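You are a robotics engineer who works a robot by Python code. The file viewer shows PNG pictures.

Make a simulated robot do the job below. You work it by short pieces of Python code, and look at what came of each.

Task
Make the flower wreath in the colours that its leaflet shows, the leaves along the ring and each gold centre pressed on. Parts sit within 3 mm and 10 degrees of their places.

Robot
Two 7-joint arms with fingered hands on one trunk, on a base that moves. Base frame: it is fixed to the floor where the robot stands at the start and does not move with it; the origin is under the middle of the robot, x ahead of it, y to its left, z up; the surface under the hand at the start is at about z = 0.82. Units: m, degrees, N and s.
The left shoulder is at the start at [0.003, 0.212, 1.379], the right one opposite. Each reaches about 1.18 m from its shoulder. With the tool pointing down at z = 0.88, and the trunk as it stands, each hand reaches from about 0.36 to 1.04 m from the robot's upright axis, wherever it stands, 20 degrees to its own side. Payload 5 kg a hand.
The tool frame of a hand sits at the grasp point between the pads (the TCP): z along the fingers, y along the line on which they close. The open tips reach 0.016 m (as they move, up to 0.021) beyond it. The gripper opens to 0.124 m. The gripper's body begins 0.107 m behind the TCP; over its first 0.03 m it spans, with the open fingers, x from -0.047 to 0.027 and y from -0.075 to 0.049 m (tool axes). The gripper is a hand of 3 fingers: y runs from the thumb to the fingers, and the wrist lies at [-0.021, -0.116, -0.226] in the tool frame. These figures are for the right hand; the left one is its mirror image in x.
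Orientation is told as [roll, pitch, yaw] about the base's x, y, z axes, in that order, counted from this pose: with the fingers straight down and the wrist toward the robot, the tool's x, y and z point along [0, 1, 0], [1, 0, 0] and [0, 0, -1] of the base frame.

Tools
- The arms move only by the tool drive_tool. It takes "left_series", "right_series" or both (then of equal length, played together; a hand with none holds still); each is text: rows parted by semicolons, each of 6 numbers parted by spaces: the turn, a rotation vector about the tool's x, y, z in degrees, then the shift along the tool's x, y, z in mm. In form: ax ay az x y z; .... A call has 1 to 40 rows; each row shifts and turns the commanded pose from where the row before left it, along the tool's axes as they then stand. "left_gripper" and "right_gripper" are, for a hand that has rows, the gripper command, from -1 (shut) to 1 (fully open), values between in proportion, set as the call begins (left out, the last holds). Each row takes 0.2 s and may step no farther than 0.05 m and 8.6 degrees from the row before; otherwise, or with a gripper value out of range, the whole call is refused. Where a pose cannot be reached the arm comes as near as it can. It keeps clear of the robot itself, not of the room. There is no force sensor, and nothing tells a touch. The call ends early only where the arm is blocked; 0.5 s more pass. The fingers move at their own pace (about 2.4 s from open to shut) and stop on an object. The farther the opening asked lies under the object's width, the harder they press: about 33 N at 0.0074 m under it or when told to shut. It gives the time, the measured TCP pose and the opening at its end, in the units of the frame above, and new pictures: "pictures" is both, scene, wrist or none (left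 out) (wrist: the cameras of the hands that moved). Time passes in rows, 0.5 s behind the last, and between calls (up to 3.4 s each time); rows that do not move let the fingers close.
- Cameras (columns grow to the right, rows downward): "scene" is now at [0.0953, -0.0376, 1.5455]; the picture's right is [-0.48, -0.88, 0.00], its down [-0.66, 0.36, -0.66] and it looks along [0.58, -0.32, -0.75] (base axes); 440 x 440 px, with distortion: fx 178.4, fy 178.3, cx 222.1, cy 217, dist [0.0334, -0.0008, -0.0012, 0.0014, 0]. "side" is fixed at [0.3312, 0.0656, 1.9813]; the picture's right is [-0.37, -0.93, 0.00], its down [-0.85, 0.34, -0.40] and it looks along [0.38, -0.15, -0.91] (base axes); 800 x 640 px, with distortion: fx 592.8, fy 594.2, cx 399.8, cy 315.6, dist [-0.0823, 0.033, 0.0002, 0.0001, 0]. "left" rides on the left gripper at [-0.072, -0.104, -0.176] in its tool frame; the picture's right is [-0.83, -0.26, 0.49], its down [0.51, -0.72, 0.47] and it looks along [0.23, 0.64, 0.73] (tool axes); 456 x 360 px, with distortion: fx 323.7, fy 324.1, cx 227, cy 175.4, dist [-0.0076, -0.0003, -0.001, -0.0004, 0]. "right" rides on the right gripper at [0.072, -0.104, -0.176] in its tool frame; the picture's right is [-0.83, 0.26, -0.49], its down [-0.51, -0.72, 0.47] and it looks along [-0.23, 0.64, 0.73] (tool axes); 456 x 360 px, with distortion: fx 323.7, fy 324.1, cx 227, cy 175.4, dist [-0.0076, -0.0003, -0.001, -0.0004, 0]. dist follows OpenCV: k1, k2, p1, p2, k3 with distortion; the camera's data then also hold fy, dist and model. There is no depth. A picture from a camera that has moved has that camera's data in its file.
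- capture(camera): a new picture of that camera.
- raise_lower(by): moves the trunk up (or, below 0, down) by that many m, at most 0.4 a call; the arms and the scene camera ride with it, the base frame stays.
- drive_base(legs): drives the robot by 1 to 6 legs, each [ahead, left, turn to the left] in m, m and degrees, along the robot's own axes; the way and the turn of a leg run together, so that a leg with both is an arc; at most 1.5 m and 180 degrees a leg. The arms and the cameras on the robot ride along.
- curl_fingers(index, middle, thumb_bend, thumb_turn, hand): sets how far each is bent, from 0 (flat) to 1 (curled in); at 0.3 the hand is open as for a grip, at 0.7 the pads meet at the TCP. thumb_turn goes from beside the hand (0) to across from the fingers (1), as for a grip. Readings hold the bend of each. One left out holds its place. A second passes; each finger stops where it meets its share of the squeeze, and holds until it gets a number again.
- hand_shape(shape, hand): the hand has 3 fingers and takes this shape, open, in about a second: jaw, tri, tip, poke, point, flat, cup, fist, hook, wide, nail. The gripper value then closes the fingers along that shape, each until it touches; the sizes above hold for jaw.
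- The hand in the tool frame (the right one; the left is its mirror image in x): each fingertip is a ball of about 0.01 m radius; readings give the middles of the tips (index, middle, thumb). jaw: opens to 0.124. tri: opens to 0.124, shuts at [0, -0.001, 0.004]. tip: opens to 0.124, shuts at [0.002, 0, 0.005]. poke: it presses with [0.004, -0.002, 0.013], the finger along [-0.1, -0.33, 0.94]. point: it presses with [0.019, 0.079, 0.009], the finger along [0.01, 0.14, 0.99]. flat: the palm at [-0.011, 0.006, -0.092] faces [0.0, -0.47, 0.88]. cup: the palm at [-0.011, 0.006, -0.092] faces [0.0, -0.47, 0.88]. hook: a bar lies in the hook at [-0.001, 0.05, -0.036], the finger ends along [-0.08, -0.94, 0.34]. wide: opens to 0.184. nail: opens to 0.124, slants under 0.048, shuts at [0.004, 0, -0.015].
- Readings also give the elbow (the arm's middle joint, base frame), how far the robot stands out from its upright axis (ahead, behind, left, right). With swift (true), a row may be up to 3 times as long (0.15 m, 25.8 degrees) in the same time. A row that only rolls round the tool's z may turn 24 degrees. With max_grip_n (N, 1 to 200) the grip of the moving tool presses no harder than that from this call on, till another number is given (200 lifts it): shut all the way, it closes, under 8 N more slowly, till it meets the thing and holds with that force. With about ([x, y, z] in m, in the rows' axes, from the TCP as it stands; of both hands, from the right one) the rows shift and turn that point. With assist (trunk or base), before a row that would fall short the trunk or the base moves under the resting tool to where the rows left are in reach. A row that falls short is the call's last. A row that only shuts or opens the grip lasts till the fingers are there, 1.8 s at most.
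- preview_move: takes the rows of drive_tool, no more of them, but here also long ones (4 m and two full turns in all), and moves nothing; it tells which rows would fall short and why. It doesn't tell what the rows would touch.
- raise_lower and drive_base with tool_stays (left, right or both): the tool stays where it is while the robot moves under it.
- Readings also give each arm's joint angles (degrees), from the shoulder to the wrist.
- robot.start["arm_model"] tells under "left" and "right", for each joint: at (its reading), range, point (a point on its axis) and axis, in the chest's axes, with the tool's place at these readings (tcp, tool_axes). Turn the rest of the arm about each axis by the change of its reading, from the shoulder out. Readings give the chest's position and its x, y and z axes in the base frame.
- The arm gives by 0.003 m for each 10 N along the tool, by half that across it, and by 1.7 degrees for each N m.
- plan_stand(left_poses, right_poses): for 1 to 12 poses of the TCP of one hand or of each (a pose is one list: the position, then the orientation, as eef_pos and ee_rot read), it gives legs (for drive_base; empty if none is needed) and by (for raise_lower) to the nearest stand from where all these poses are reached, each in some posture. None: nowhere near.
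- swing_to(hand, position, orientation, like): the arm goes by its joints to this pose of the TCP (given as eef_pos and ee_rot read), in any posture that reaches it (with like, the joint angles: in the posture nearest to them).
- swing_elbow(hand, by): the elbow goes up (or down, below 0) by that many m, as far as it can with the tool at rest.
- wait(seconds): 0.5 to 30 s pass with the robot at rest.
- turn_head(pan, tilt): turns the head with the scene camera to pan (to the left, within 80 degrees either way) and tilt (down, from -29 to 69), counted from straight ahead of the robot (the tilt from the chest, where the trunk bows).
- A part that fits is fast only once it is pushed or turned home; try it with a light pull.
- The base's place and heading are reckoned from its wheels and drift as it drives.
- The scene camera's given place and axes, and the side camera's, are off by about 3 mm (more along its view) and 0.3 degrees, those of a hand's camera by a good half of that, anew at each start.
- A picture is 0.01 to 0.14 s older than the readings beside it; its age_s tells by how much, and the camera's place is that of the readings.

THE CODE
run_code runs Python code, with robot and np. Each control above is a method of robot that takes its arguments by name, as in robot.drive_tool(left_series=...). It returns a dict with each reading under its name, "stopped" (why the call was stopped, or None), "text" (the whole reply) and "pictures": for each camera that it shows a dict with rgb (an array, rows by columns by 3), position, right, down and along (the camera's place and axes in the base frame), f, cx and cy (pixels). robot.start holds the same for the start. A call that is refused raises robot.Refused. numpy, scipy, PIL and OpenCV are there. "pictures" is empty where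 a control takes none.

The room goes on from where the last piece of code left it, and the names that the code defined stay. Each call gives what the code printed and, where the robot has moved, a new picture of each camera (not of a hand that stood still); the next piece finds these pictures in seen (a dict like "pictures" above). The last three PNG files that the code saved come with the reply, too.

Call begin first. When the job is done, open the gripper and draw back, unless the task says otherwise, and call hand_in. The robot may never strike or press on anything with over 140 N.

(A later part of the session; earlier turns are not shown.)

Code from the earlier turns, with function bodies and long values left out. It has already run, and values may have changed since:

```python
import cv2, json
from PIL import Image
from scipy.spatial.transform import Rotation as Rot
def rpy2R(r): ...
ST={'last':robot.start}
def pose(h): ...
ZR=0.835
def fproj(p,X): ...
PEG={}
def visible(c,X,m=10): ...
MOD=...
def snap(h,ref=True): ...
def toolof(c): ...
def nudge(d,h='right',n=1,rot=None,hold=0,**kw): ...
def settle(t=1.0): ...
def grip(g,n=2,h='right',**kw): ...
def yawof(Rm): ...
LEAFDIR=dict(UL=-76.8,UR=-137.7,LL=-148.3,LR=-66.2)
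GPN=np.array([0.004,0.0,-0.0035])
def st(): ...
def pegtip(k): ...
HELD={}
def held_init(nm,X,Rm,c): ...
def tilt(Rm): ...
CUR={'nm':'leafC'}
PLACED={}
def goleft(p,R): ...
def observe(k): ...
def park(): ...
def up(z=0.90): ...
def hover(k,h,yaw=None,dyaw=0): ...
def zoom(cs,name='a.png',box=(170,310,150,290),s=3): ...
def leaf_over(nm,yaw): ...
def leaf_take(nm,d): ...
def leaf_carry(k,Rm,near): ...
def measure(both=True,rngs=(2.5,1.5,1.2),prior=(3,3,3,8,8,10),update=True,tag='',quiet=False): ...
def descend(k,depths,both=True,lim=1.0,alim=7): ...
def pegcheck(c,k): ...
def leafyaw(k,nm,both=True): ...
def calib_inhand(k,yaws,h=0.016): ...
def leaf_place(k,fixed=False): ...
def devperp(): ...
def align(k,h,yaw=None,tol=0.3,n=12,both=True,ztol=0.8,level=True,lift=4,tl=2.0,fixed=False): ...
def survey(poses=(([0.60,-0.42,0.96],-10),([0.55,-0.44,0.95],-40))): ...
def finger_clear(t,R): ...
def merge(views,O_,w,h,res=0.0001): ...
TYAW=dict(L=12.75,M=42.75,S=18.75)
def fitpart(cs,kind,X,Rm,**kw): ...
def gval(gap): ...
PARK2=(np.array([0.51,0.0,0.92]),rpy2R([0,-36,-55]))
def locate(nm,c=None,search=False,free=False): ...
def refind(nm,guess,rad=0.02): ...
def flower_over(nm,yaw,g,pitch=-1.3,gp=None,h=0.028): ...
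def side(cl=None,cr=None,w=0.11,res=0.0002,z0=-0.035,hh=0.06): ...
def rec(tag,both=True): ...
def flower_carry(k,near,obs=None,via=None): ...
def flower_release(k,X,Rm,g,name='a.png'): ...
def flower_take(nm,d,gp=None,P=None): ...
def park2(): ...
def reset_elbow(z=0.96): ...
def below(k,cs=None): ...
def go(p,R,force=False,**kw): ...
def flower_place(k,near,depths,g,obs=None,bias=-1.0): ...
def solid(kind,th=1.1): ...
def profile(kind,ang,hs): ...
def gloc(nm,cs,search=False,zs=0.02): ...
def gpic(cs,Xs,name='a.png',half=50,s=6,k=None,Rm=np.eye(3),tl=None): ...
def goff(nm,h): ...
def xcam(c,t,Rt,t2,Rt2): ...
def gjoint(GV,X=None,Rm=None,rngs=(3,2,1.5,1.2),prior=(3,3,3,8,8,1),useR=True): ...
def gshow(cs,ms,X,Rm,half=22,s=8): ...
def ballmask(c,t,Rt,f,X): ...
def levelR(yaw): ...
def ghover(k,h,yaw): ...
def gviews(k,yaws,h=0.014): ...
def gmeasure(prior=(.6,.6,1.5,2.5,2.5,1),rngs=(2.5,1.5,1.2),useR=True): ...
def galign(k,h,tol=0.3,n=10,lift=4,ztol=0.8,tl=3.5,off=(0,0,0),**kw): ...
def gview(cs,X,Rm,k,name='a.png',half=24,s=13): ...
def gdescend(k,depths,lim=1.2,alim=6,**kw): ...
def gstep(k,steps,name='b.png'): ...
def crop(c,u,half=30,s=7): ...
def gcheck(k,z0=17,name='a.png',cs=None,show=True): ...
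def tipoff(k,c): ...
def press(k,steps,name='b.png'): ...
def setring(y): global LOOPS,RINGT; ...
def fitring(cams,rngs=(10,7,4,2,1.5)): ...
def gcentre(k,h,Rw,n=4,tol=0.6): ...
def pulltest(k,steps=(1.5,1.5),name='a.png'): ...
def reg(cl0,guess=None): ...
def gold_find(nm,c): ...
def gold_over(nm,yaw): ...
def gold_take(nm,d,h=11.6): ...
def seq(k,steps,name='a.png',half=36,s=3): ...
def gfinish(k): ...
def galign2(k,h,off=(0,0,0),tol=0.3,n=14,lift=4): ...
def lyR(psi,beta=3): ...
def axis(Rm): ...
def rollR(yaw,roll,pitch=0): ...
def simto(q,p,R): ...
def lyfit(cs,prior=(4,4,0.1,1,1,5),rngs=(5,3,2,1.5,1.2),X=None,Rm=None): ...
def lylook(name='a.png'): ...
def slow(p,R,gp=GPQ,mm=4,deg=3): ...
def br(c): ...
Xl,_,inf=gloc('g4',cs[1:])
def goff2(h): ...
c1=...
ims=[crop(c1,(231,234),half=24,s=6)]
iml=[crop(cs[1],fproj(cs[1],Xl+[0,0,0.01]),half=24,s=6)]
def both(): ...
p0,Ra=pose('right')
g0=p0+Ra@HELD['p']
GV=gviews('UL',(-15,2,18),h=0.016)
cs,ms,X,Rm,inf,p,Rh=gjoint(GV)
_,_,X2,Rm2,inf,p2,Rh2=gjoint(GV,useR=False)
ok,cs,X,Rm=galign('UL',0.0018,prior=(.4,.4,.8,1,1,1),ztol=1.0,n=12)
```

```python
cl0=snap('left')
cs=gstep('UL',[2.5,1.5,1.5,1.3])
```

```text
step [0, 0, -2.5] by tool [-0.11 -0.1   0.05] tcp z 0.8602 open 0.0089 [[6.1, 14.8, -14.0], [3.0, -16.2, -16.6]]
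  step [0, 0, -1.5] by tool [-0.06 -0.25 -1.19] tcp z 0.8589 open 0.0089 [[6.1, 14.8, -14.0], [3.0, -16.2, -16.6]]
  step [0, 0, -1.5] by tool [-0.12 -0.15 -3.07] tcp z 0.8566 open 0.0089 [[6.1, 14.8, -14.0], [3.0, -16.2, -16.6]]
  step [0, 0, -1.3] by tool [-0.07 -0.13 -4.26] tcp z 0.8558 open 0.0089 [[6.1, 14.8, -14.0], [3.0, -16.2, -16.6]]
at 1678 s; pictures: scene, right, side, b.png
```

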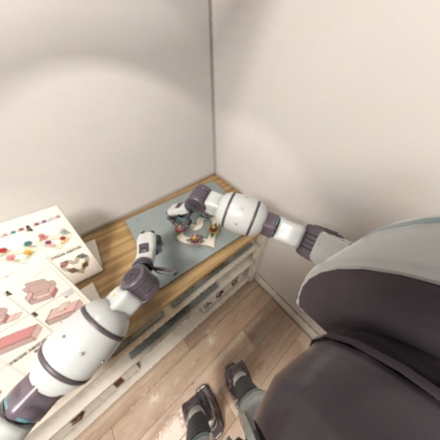

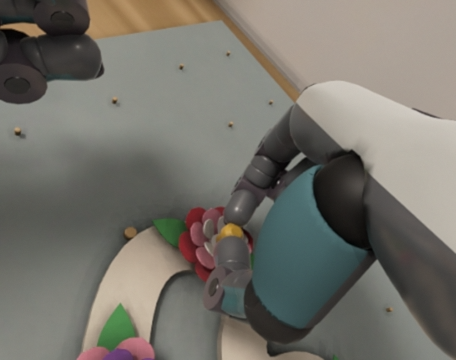

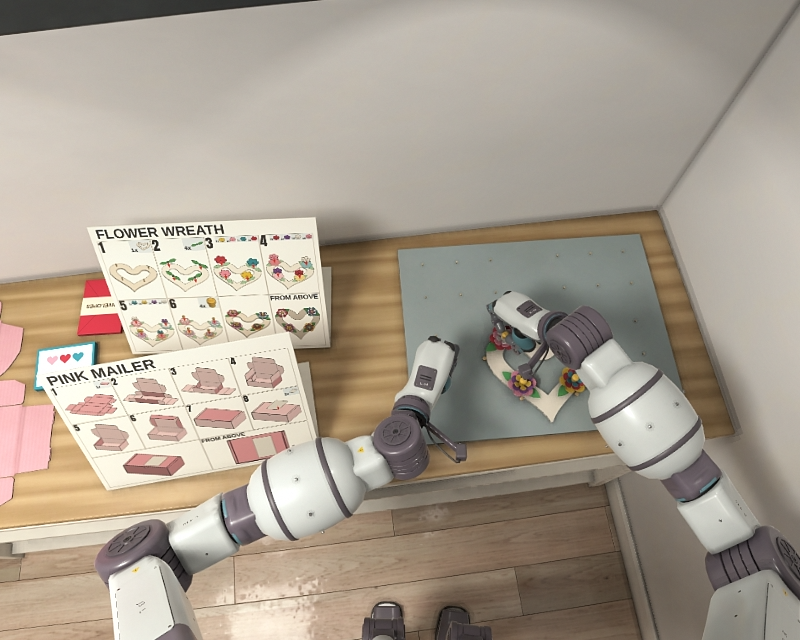

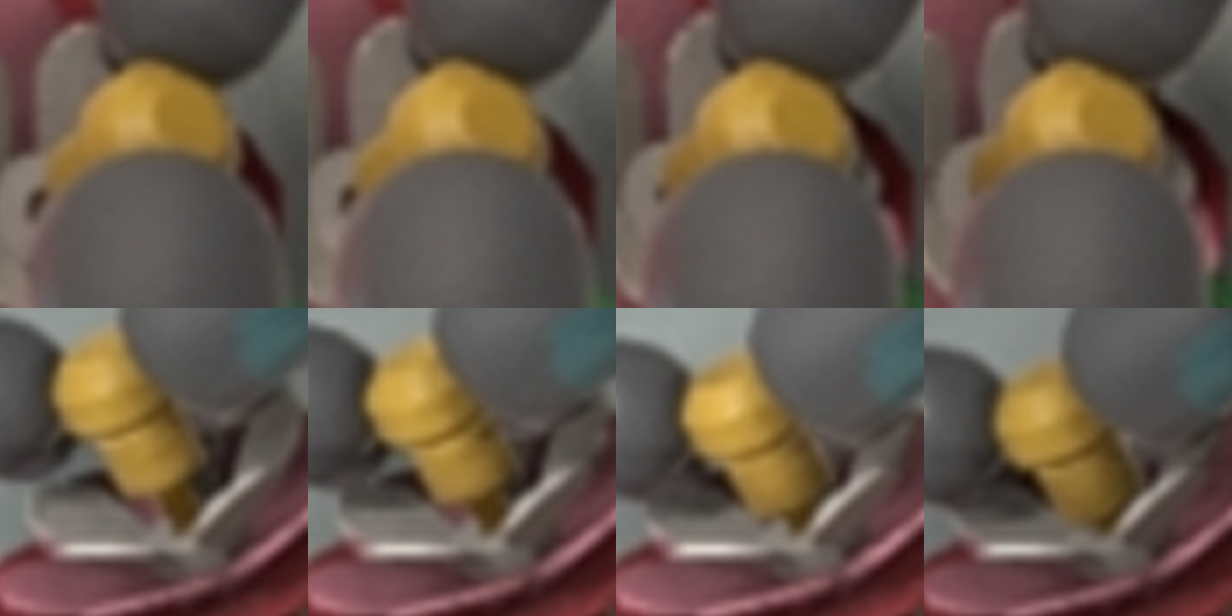

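```python
grip(-0.74,2);settle(0.6);st()
nudge([0,0,4.2],n=3);settle(0.8)
c=snap('right');t,Rt=toolof(c);print((t+Rt@GPN-pegtip('UL'))*1000)
c2=snap('left');Xg=np.r_[PEG['UL'][:2],ZR+0.0167];gpic([c,c2],[Xg,Xg],half=36,s=8)
```

```text
pos [0.6756, -0.3001, 0.8558] [0.4, -1.5, 8.1] open 15.2 idx [  5.2  18.1 -13.9] thb [  3.4 -18.6 -16.4]
[ 0.7091 -0.2851  4.9931]
at 1681 s; pictures: scene, right, side, a.png
```

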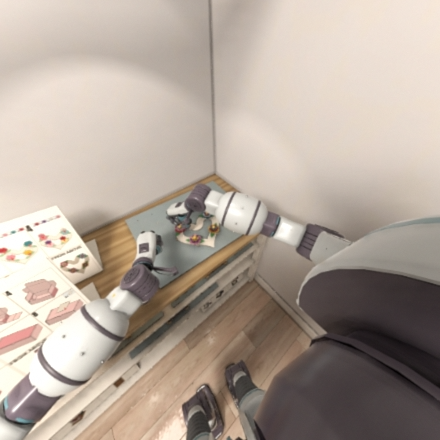

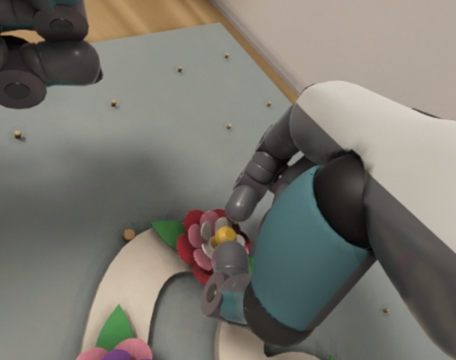

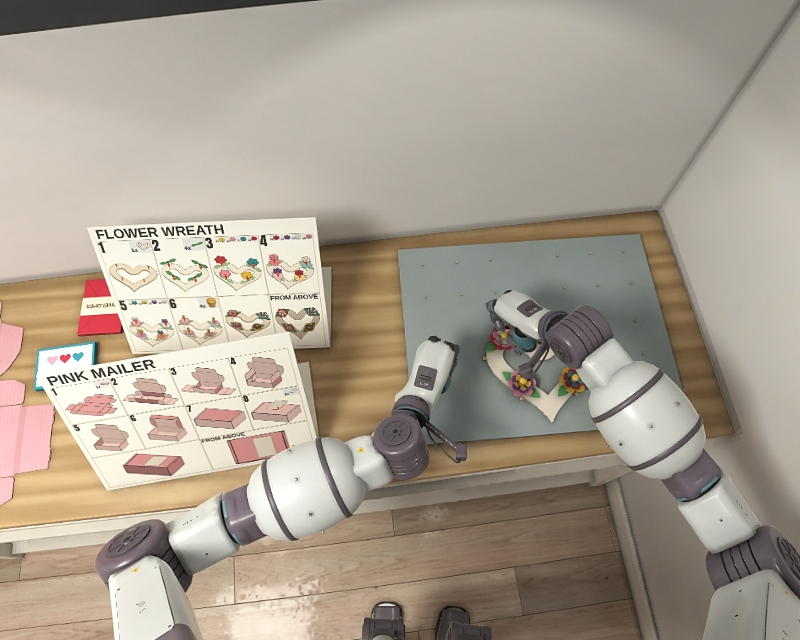

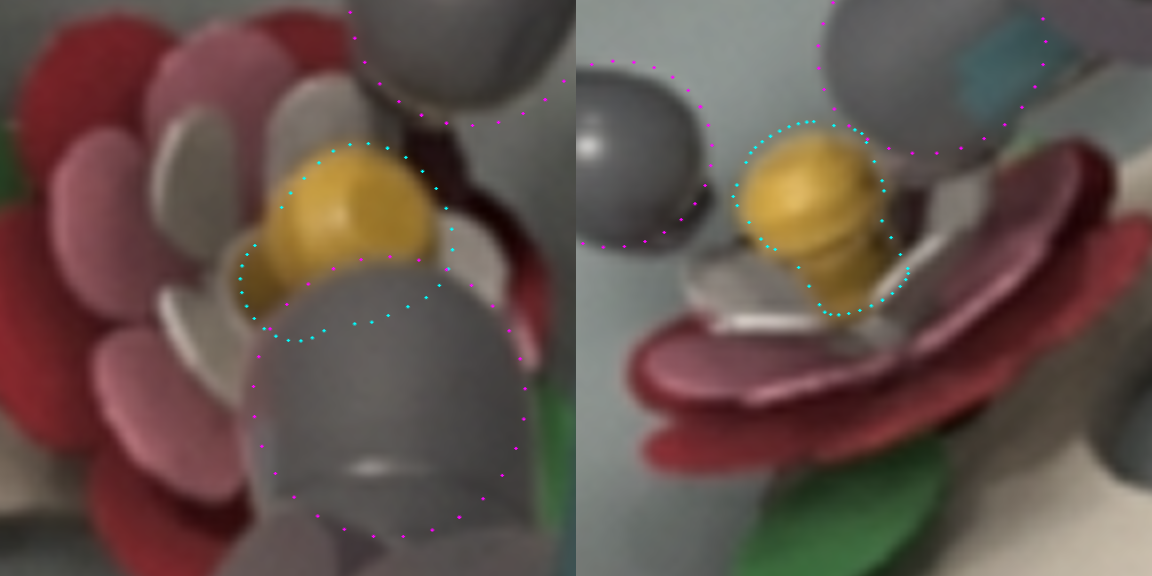

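```python
nudge([0,0.3,-0.9]);settle(0.6)
grip(-0.84,2,max_grip_n=4);grip(-1,3,max_grip_n=4);settle(0.8);grip(-1,2,max_grip_n=8);settle(0.6);st()
seq('UL',[-1.4,-1.4,-1.4,-1.2],s=3)
```

```text
pos [0.6742, -0.2992, 0.8577] [0.3, -1.4, 8.1] open 3.9 idx [  6.2  11.7 -14.5] thb [  2.4 -12.4 -15.4]
   [0, 0, -1.4] tool [ 1.  -1.   4.3] z 0.8588 open 0.004 [[6.2, 11.7, -14.5], [2.4, -12.4, -15.4]] ring 81
   [0, 0, -1.4] tool [ 1.2 -1.1  4. ] z 0.8585 open 0.005 [[6.2, 11.7, -14.5], [3.6, -14.9, -16.1]] ring 79
   [0, 0, -1.4] tool [ 1.2 -1.1  3.9] z 0.8583 open 0.0053 [[6.2, 11.7, -14.5], [3.6, -14.9, -16.1]] ring 83
   [0, 0, -1.2] tool [ 1.1 -1.   3.8] z 0.8582 open 0.0054 [[6.4, 12.1, -15.5], [3.4, -14.0, -17.2]] ring 78
at 1692 s; pictures: scene, right, side, a.png
```

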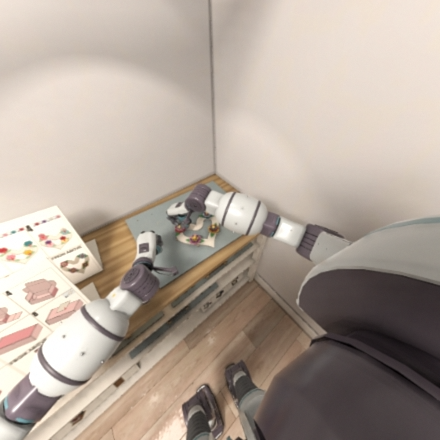

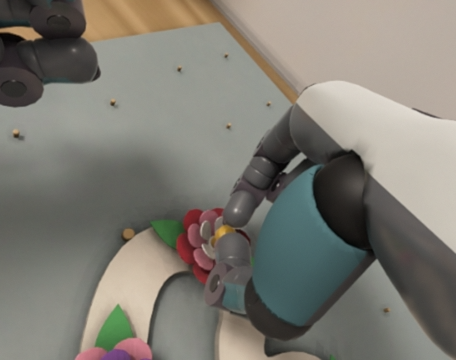

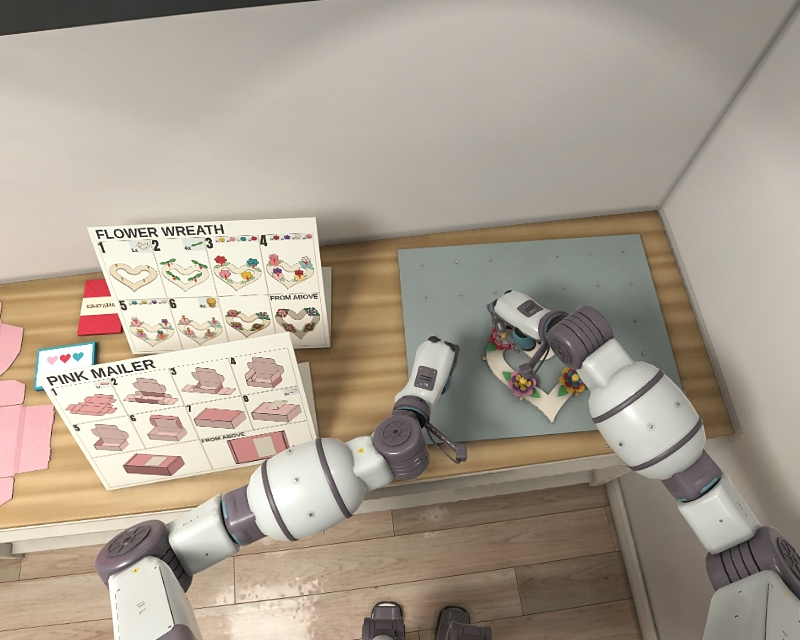

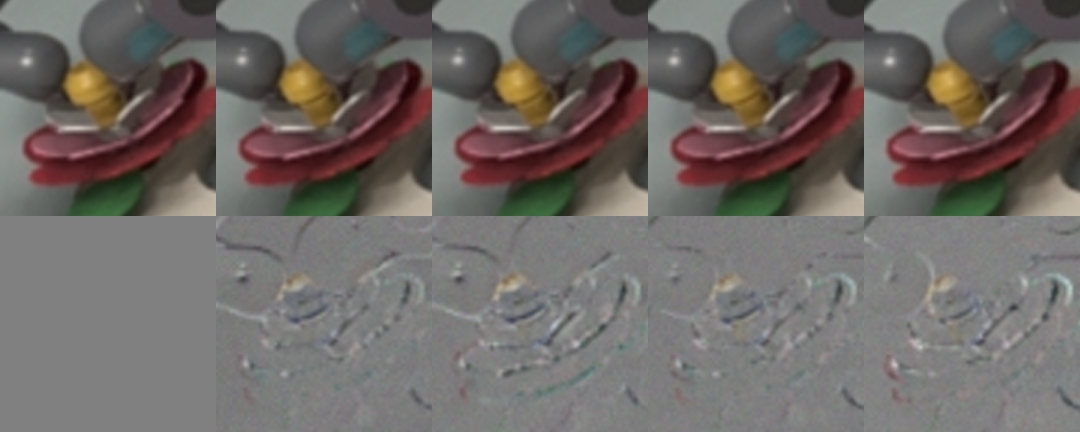

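```python
nudge([0,0,5.0],n=4);settle(0.6);grip(-1,2,max_grip_n=4);settle(0.6);st()
seq('UL',[2,2,-4],s=4)
```

```text
pos [0.6748, -0.2994, 0.8597] [0.4, -1.3, 8.0] open 4.6 idx [  6.3  12.8 -13.7] thb [  2.5 -13.4 -16.5]
   [0, 0, 2] tool [ 0.3 -0.7  5. ] z 0.8583 open 0.0045 [[6.3, 12.8, -13.7], [2.5, -13.4, -16.5]] ring 77
   [0, 0, 2] tool [-0.2 -0.7  6. ] z 0.8616 open 0.0039 [[6.3, 12.8, -13.7], [2.5, -13.4, -16.5]] ring 60
   [0, 0, -4] tool [ 0.1 -0.8  5.2] z 0.8589 open 0.0047 [[6.3, 12.8, -13.7], [2.5, -13.4, -16.5]] ring 70
at 1700 s; pictures: scene, side, a.png
```

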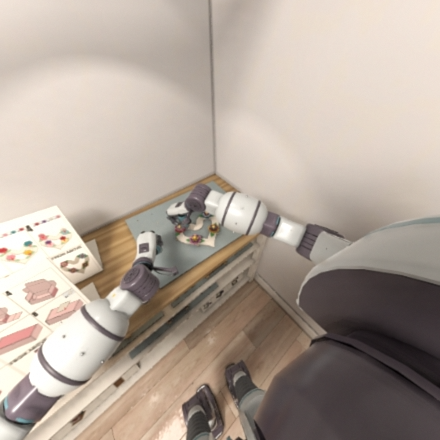

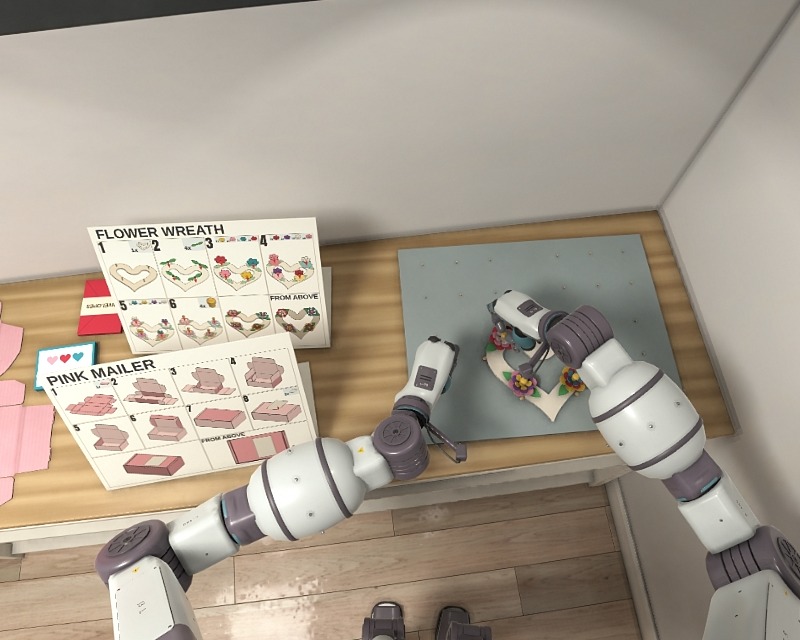

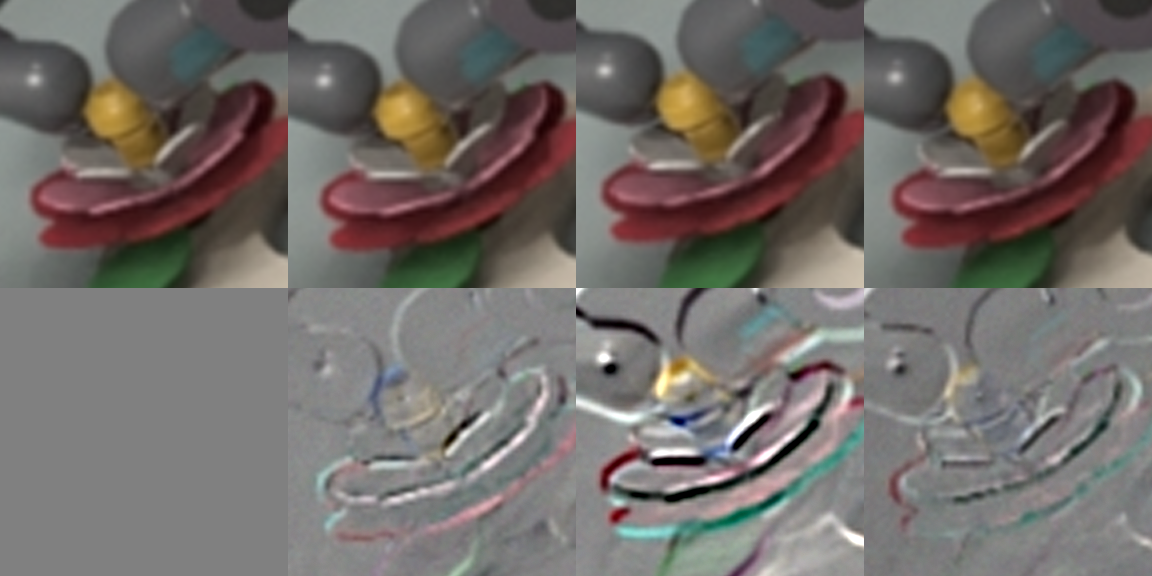

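```python
nudge([0,0,-0.5]);settle(0.6)
gfinish('UL')
```

```text
ring shift mm/deg [1.1  2.19 0.17] [87] med 0.08
   [(73, array([-0.44,  0.71, -0.57,  0.06,  0.06,  0.05])), (87, array([-0.4 ,  0.51,  0.37, -0.04, -0.  , -0.  ]))] {'UL': [0.9, 2.4], 'UR': [1.4, 2.3], 'LL': [0.9, 2.1], 'LR': [1.2, 2.0]}
  gold on UL xy [ 0.13 -0.16] bottom over ring 16.32 tilt [-0.3 -0.3] [48, 54] 0.12 0.07
   leafA z 3.9 yaw error 0.5 [-0.7 -0.3] [8, 17] 0.13
   L_red z 7.7 yaw error 0.3 [0.  0.2] [28, 39] 0.13
   M_pink z 11.7 yaw error 5.9 [-0.4  0.3] [52, 49] 0.13
   S_wht z 16.5 yaw error -1.8 [-0.7  0.4] [67, 39] 0.14
at 1705 s; pictures: scene, right, side, a.png
```

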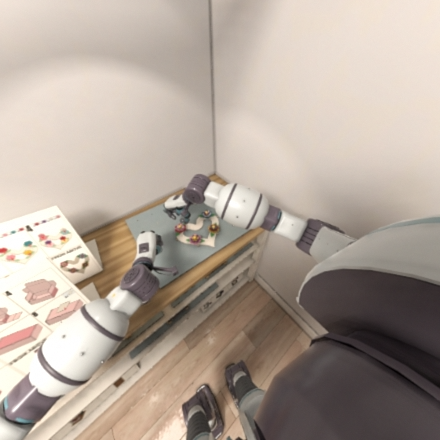

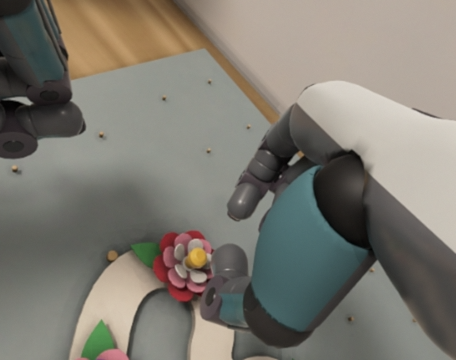

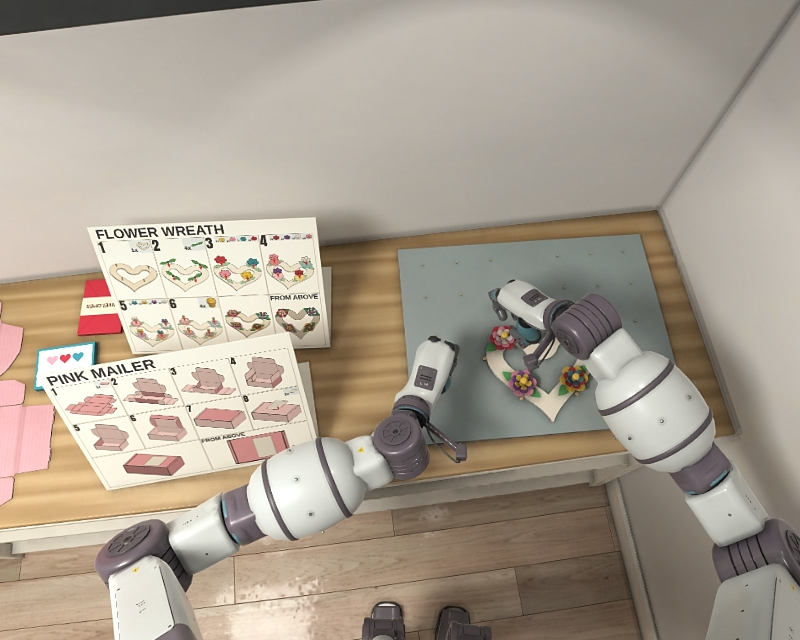

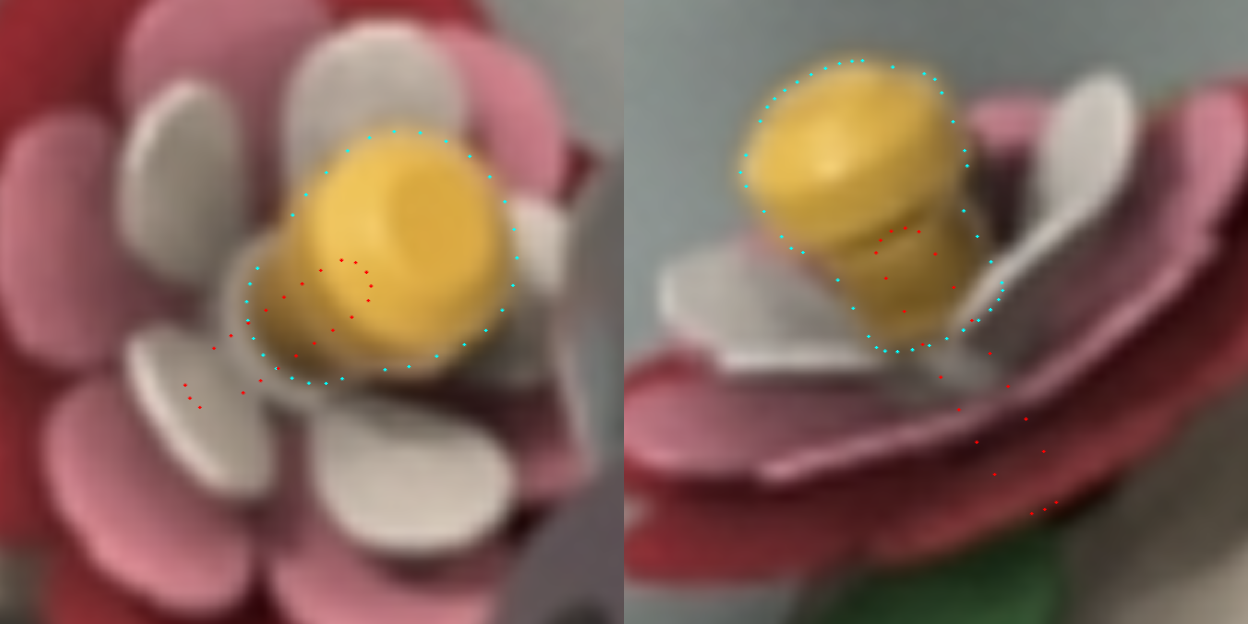

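```python
up(0.92);park();reset_elbow()
SV=[]
for p_,y_ in (([0.62,-0.40,0.95],-10),([0.56,-0.45,0.94],-35),([0.60,-0.50,0.93],-25),([0.52,-0.43,0.93],-15),([0.63,-0.36,0.93],-15)):
    go(p_,y_);settle(0.9);SV.append(snap('right'));print(p_,SV[-1]['n'],SV[-1]['d'].round(2))
SV.append(snap('left'));print(SV[-1]['n'],SV[-1]['d'].round(2))
for k in ('UL','UR','LL','LR'):
    vs=[c for c in SV if visible(c,pegtip(k),15)];print(k,len(vs))
    for nm,(kk,X,Rm) in list(PLACED.items()):
        if kk!=k: continue
        CUR['nm']=nm;kd=nm[0];X,Rm,inf=fitpart(vs,kd,X,Rm,rngs=(3,2,1.5,1.2),prior=(.6,.6,1 if kd!='l' else .4,3,3,15));PLACED[nm]=(k,X,Rm)
        per=180 if kd=='l' else 360/MOD[kd]['n'];tg=LEAFDIR[k] if kd=='l' else TYAW[kd]
        print('  ',nm,'xy',((X[:2]-PEG[k][:2])*1000).round(1),'z %.1f yaw error %.1f'%((X[2]-ZR)*1000,(yawof(Rm)-tg+per/2)%per-per/2),tilt(Rm).round(1),sum(inf['n']),inf['med'])
    gcheck(k,cs=vs,show=False)
Image.fromarray(np.hstack([cv2.resize(c['rgb'][60:360,0:300],None,fx=2,fy=2,interpolation=cv2.INTER_CUBIC) for c in SV[:2]])).save('a.png')
```

```text
parked [0.5347, -0.0928, 1.0006]
  go [0.6195, -0.3813, 0.9163] [0.0, -0.3, -15.0] elbow v -0.422 z 1.06 wrist v -0.235 gap 0.114 leaflet 0.302 limit 34
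   elbow v -0.284 z 0.960, wrist v -0.237
[0.62, -0.4, 0.95] 156 [ 0.08  0.15 -1.31 -0.01  0.11  0.33]
[0.56, -0.45, 0.94] 167 [-0.66  0.5  -0.4   0.04  0.06  0.33]
[0.6, -0.5, 0.93] 83 [ 0.85  0.83  1.41  0.07 -0.14  0.08]
[0.52, -0.43, 0.93] 234 [-0.07 -0.11 -1.    0.04 -0.    0.36]
[0.63, -0.36, 0.93] 145 [-0.26 -0.57 -1.58 -0.02  0.12  0.19]
240 [-1.77  0.    0.99 -0.12  0.17  0.24]
UL 4
   leafA xy [-0.1  0.1] z 4.0 yaw error 1.2 [0.2 0.2] 70 0.13
   L_red xy [0.3 0.2] z 7.4 yaw error 0.5 [0.1 0.2] 173 0.15
   M_pink xy [0.2 0.3] z 11.6 yaw error 6.0 [-0.7  0.1] 226 0.11
   S_wht xy [0.  0.2] z 16.0 yaw error -1.6 [-1.4 -0.1] 221 0.14
  gold on UL xy [ 0.23 -0.  ] bottom over ring 16.49 tilt [-1.2  0.7] [38, 37, 45, 26] 0.13 0.13
UR 4
   leafB xy [0.1 0. ] z 3.8 yaw error -1.0 [-1.3  2.4] 81 0.19
   L_teal xy [ 0.  -0.5] z 7.7 yaw error 3.0 [ 0. -0.] 181 0.14
   M_wht xy [ 0.1 -0.6] z 11.8 yaw error 2.6 [-0.4  1.3] 207 0.12
   S_pur xy [-0.  -0.7] z 15.7 yaw error -4.9 [ 1.8 -1.9] 162 0.18
  gold on UR xy [-0.29  0.59] bottom over ring 16.85 tilt [ 0.5 -2.3] [41, 40, 40, 42] 0.14 0.11
LL 3
   leafD xy [0.  0.5] z 3.7 yaw error 0.8 [-0.5  0.5] 40 0.12
   L_pink xy [0.5 0.3] z 6.9 yaw error 0.8 [-0.  -1.9] 93 0.17
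   M_pur xy [0.2 0.3] z 11.3 yaw error -0.2 [ 1.  -0.1] 95 0.21
   S_yel xy [0.2 0.5] z 15.6 yaw error -0.7 [-1.  -1.4] 159 0.17
  gold on LL xy [-0.03 -0.01] bottom over ring 16.68 tilt [2.3 0.5] [16, 3, 30] 0.11 0.12
LR 3
   leafC xy [0.3 0.2] z 4.1 yaw error -0.0 [0.2 0.6] 46 0.12
   L_yel xy [ 0.4 -0.3] z 8.2 yaw error 0.9 [-0.3  1.3] 137 0.15
   M_red xy [ 0.4 -0.6] z 11.6 yaw error 5.5 [ 0.2 -0.7] 119 0.12
   S_teal xy [ 0.2 -0.2] z 16.6 yaw error -1.8 [-1.4  1.1] 158 0.16
  gold on LR xy [-0.26  0.28] bottom over ring 17.02 tilt [ 1.3 -1.4] [26, 34, 35] 0.13 0.12
at 1723 s; pictures: scene, right, left, side, a.png
```

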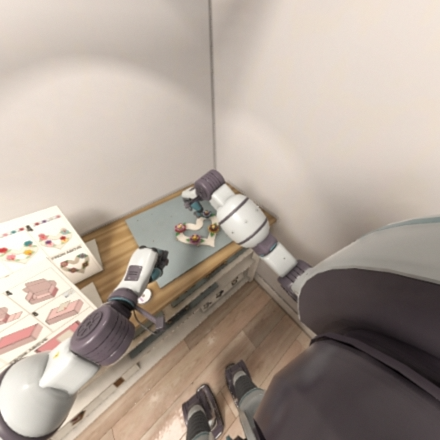

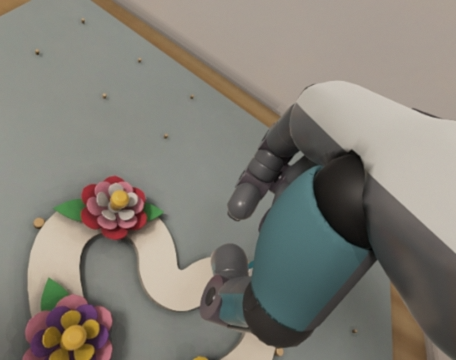

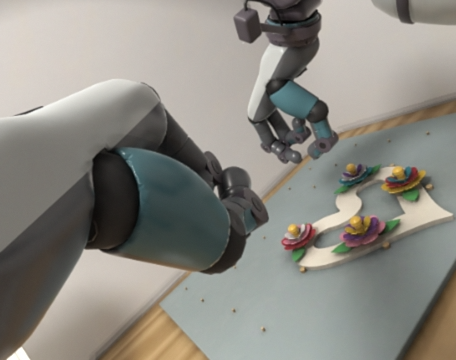

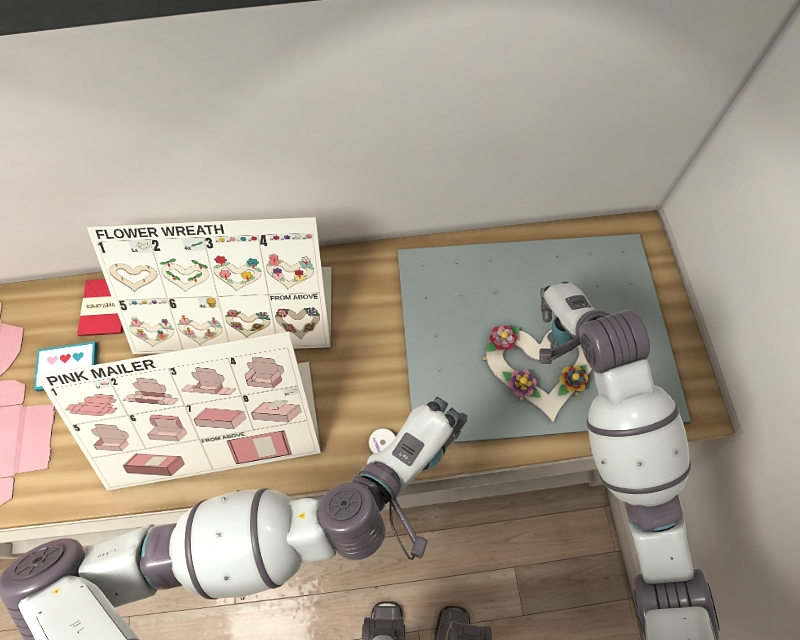

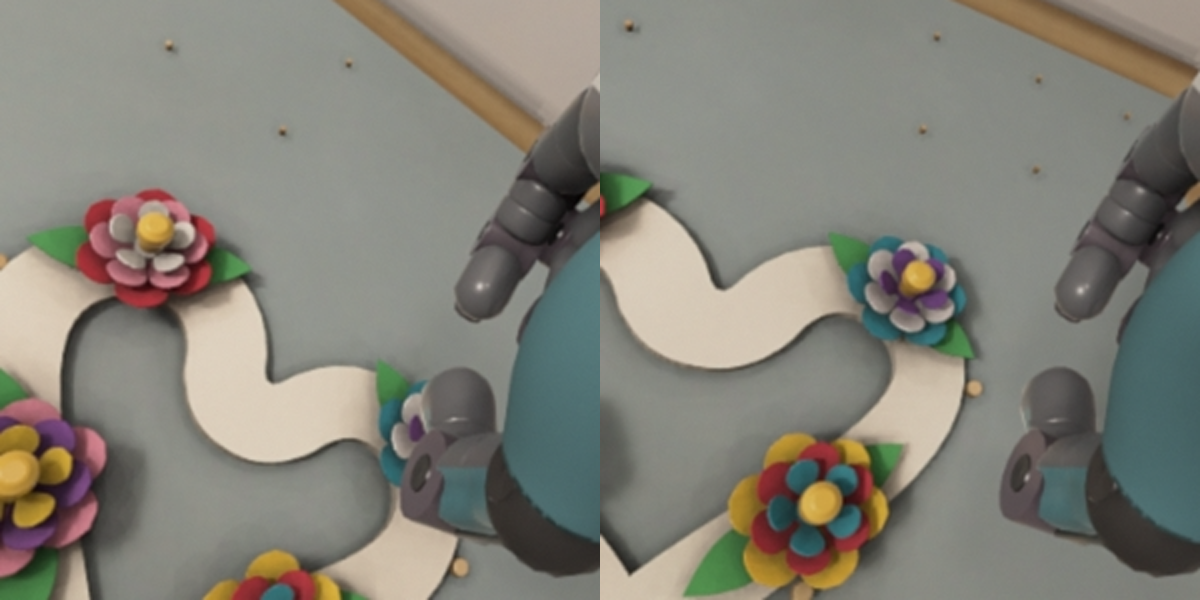

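```python
go([0.625,-0.44,0.915],-10);observe('UR')
Rw=rpy2R([0,-1.3,-5])
go(np.r_[PEG['UR'][:2],ZR+0.0163+0.030]-Rw@GPN,Rw);settle()
cl0=snap('left');print(cl0['n'],cl0['d'].round(2));st()
gcentre('UR',26,Rw,n=3,tol=0.8);gcentre('UR',12.2,Rw,n=4,tol=0.7)
cs=[snap('right'),snap('left')];Xg=np.r_[PEG['UR'][:2],ZR+0.0167];gpic(cs,[Xg,Xg],half=40,s=8);st()
```

```text
left [0.6502, -0.2828, 0.9003] leaflet 0.044 gap 0.092
166 [-0.47  0.66  0.94 -0.03 -0.02  0.18]
  pos [0.6271, -0.4448, 0.8751] [-0.1, -1.0, -5.3] open 20.6 idx [  4.6  19.9 -14. ] thb [  3.4 -20.9 -15.9]
  to go [ 0.88 -0.64 -1.93] 122
  to go [-0.45 -0.52 -0.  ] 131
  to go [ -0.45  -0.52 -13.81] 125
  to go [-0.04 -0.99 -0.07] 121
  to go [-0.62 -0.17 -0.01] 122
  pos [0.6292, -0.4458, 0.8596] [-0.1, -0.9, -5.2] open 20.6 idx [  4.6  19.9 -14. ] thb [  3.4 -20.9 -15.9]
at 1734 s; pictures: scene, right, left, side, a.png
```

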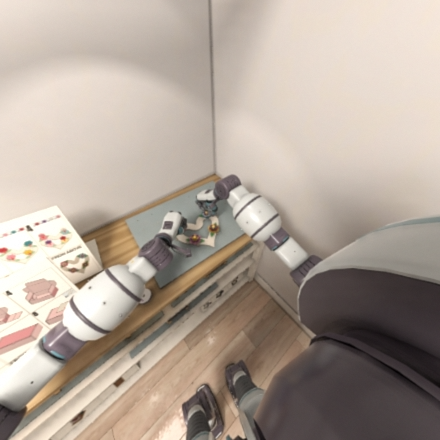

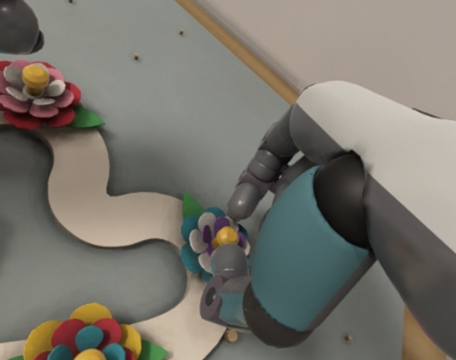

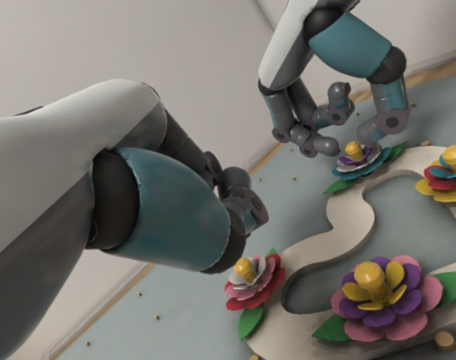

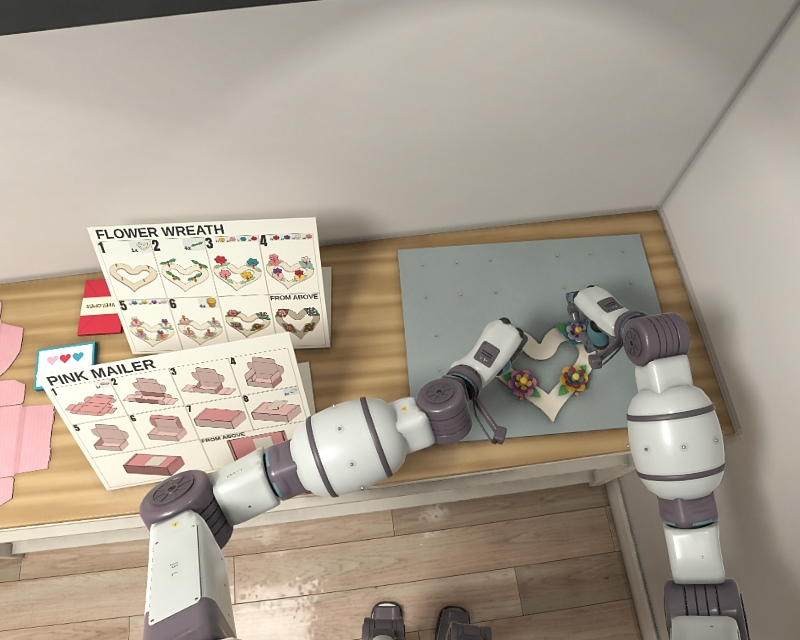

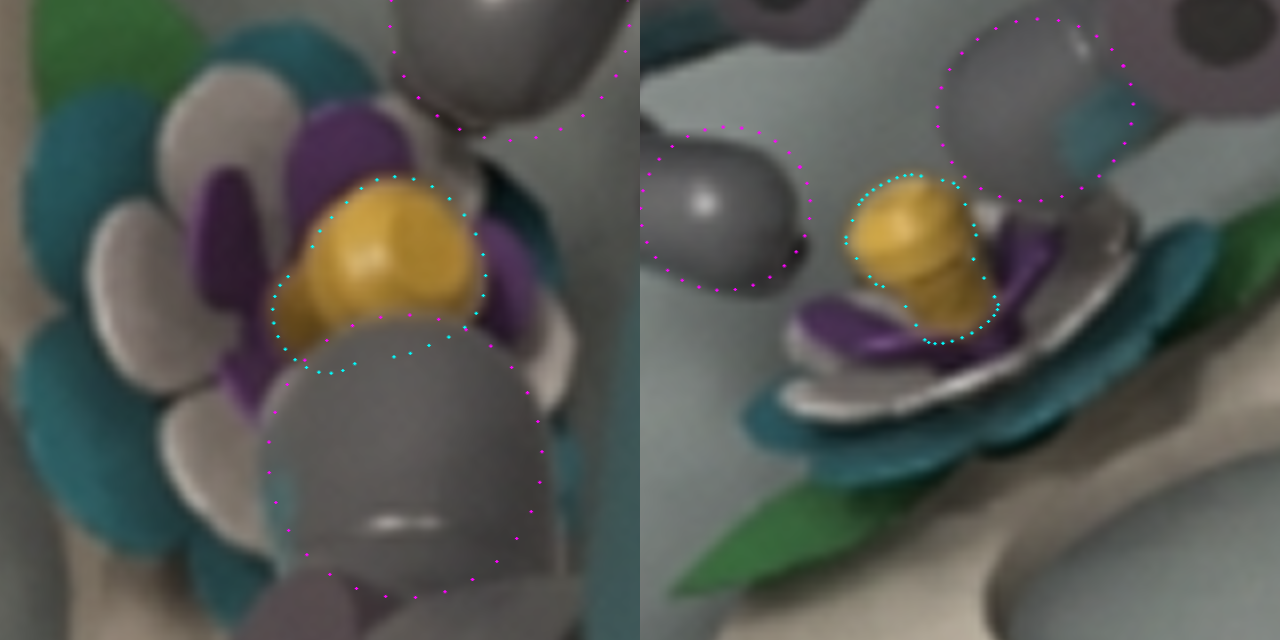

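```python
grip(-0.82,2,max_grip_n=4);grip(-1,3,max_grip_n=4);settle(0.8);grip(-1,2,max_grip_n=8);settle(0.6);st()
seq('UR',[-1.5,-1.5,-1.5,-1.5],s=3)
```

```text
pos [0.6292, -0.4462, 0.8595] [-0.1, -1.1, -4.8] open 5.7 idx [  6.3  12.9 -13.9] thb [  3.3 -15.2 -16.3]
   [0, 0, -1.5] tool [ 0.7 -0.1  5.2] z 0.8594 open 0.0058 [[6.3, 12.9, -13.9], [3.3, -15.2, -16.3]] ring 120
   [0, 0, -1.5] tool [ 0.9 -0.2  4.8] z 0.8591 open 0.0063 [[5.9, 12.1, -13.6], [2.7, -14.8, -16.7]] ring 117
   [0, 0, -1.5] tool [ 1.3 -0.2  4.5] z 0.859 open 0.0071 [[5.9, 12.1, -13.6], [2.9, -16.2, -17.4]] ring 124
   [0, 0, -1.5] tool [ 1.5 -0.1  4. ] z 0.8586 open 0.0073 [[6.7, 12.0, -14.7], [2.9, -16.2, -17.4]] ring 122
at 1744 s; pictures: scene, right, side, a.png
```

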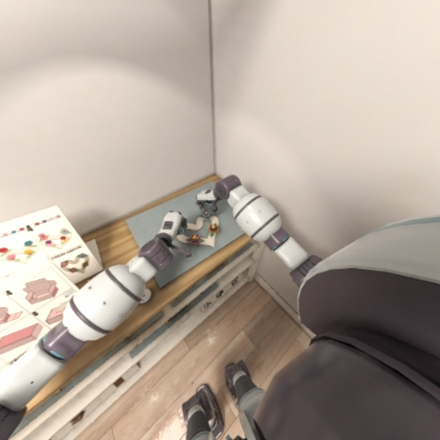

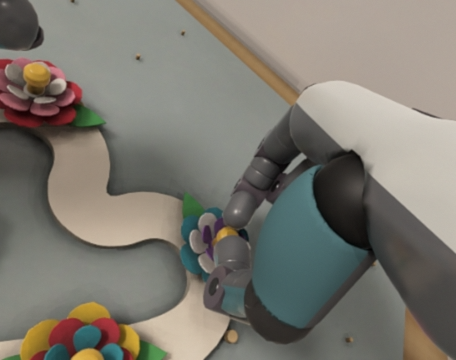

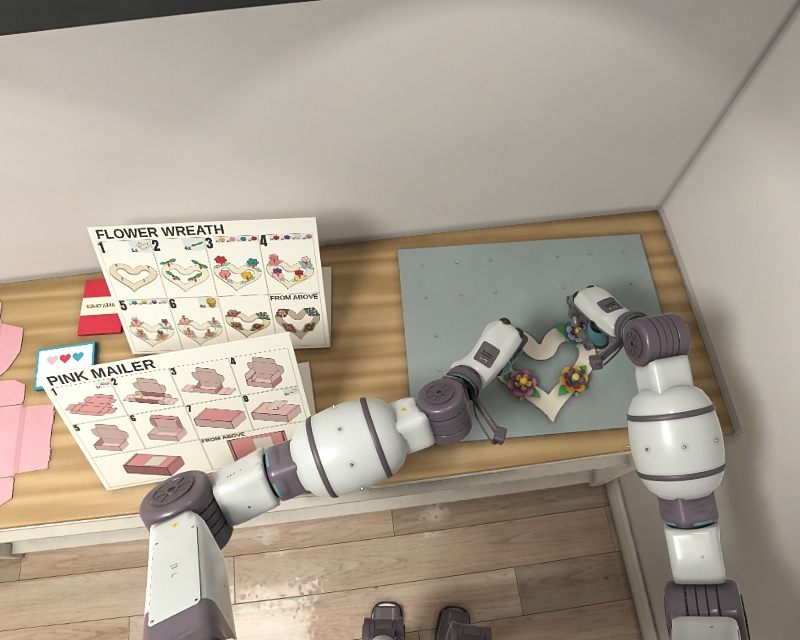

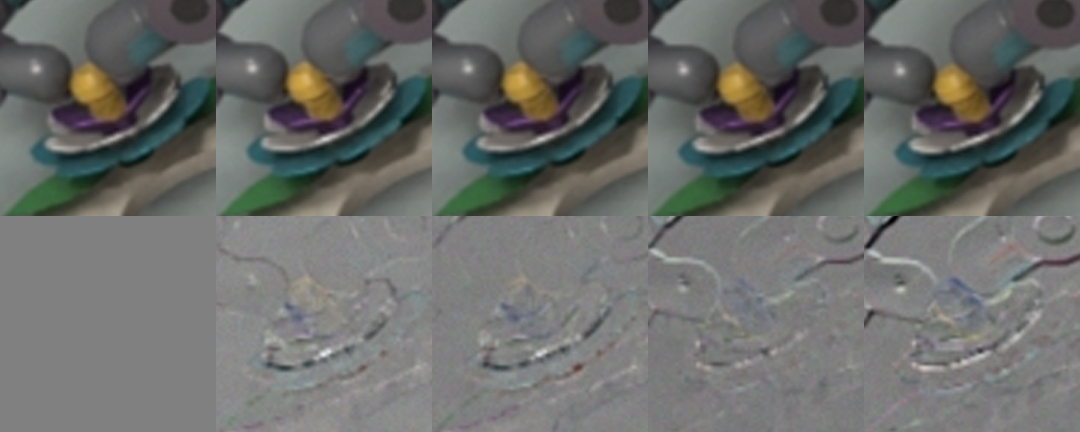

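```python
nudge([0,0,5.5],n=4);settle(0.6);grip(-1,2,max_grip_n=4);settle(0.6)
seq('UR',[2,1.5,[-1.2,-2.0,0],-3.7],s=3,name='b.png')
gfinish('UR')
```

```text
[0, 0, 2] tool [1.  0.1 5.4] z 0.8594 open 0.0053 [[6.0, 12.6, -14.6], [3.3, -15.3, -15.8]] ring 108
   [0, 0, 1.5] tool [0.8 0.4 5.9] z 0.8623 open 0.0053 [[6.0, 12.6, -14.6], [3.3, -15.3, -15.8]] ring 106
   [-1.2, -2.0, 0] tool [0.3 0.6 6.3] z 0.8633 open 0.0053 [[6.0, 12.6, -14.6], [3.3, -15.3, -15.8]] ring 96
   [0, 0, -3.7] tool [0.4 0.1 5.5] z 0.8582 open 0.0053 [[6.0, 12.6, -14.6], [3.3, -15.3, -15.8]] ring 98
  ring shift mm/deg [ 0.23  1.48 -0.7 ] [170] med 0.06
   [(122, array([-0.31,  1.74, -0.1 ,  0.08,  0.03,  0.21])), (167, array([-0.33,  1.28, -0.51, -0.  ,  0.01,  0.21]))] {'UL': [0.9, 0.6], 'UR': [-0.9, 1.2], 'LL': [1.0, 1.9], 'LR': [-0.2, 2.2]}
  gold on UR xy [-0.07  0.51] bottom over ring 16.57 tilt [-0.1 -2.4] [40, 51] 0.13 0.08
   leafB z 3.5 yaw error -0.5 [-1.7  2.6] [14, 20] 0.18
   L_teal z 7.7 yaw error 2.5 [0.2 0.3] [30, 35] 0.11
   M_wht z 11.8 yaw error 2.8 [-0.3  0.9] [45, 46] 0.1
   S_pur z 16.7 yaw error -4.0 [ 1.1 -3.4] [59, 46] 0.19
at 1757 s; pictures: scene, right, side, b.png, a.png
```

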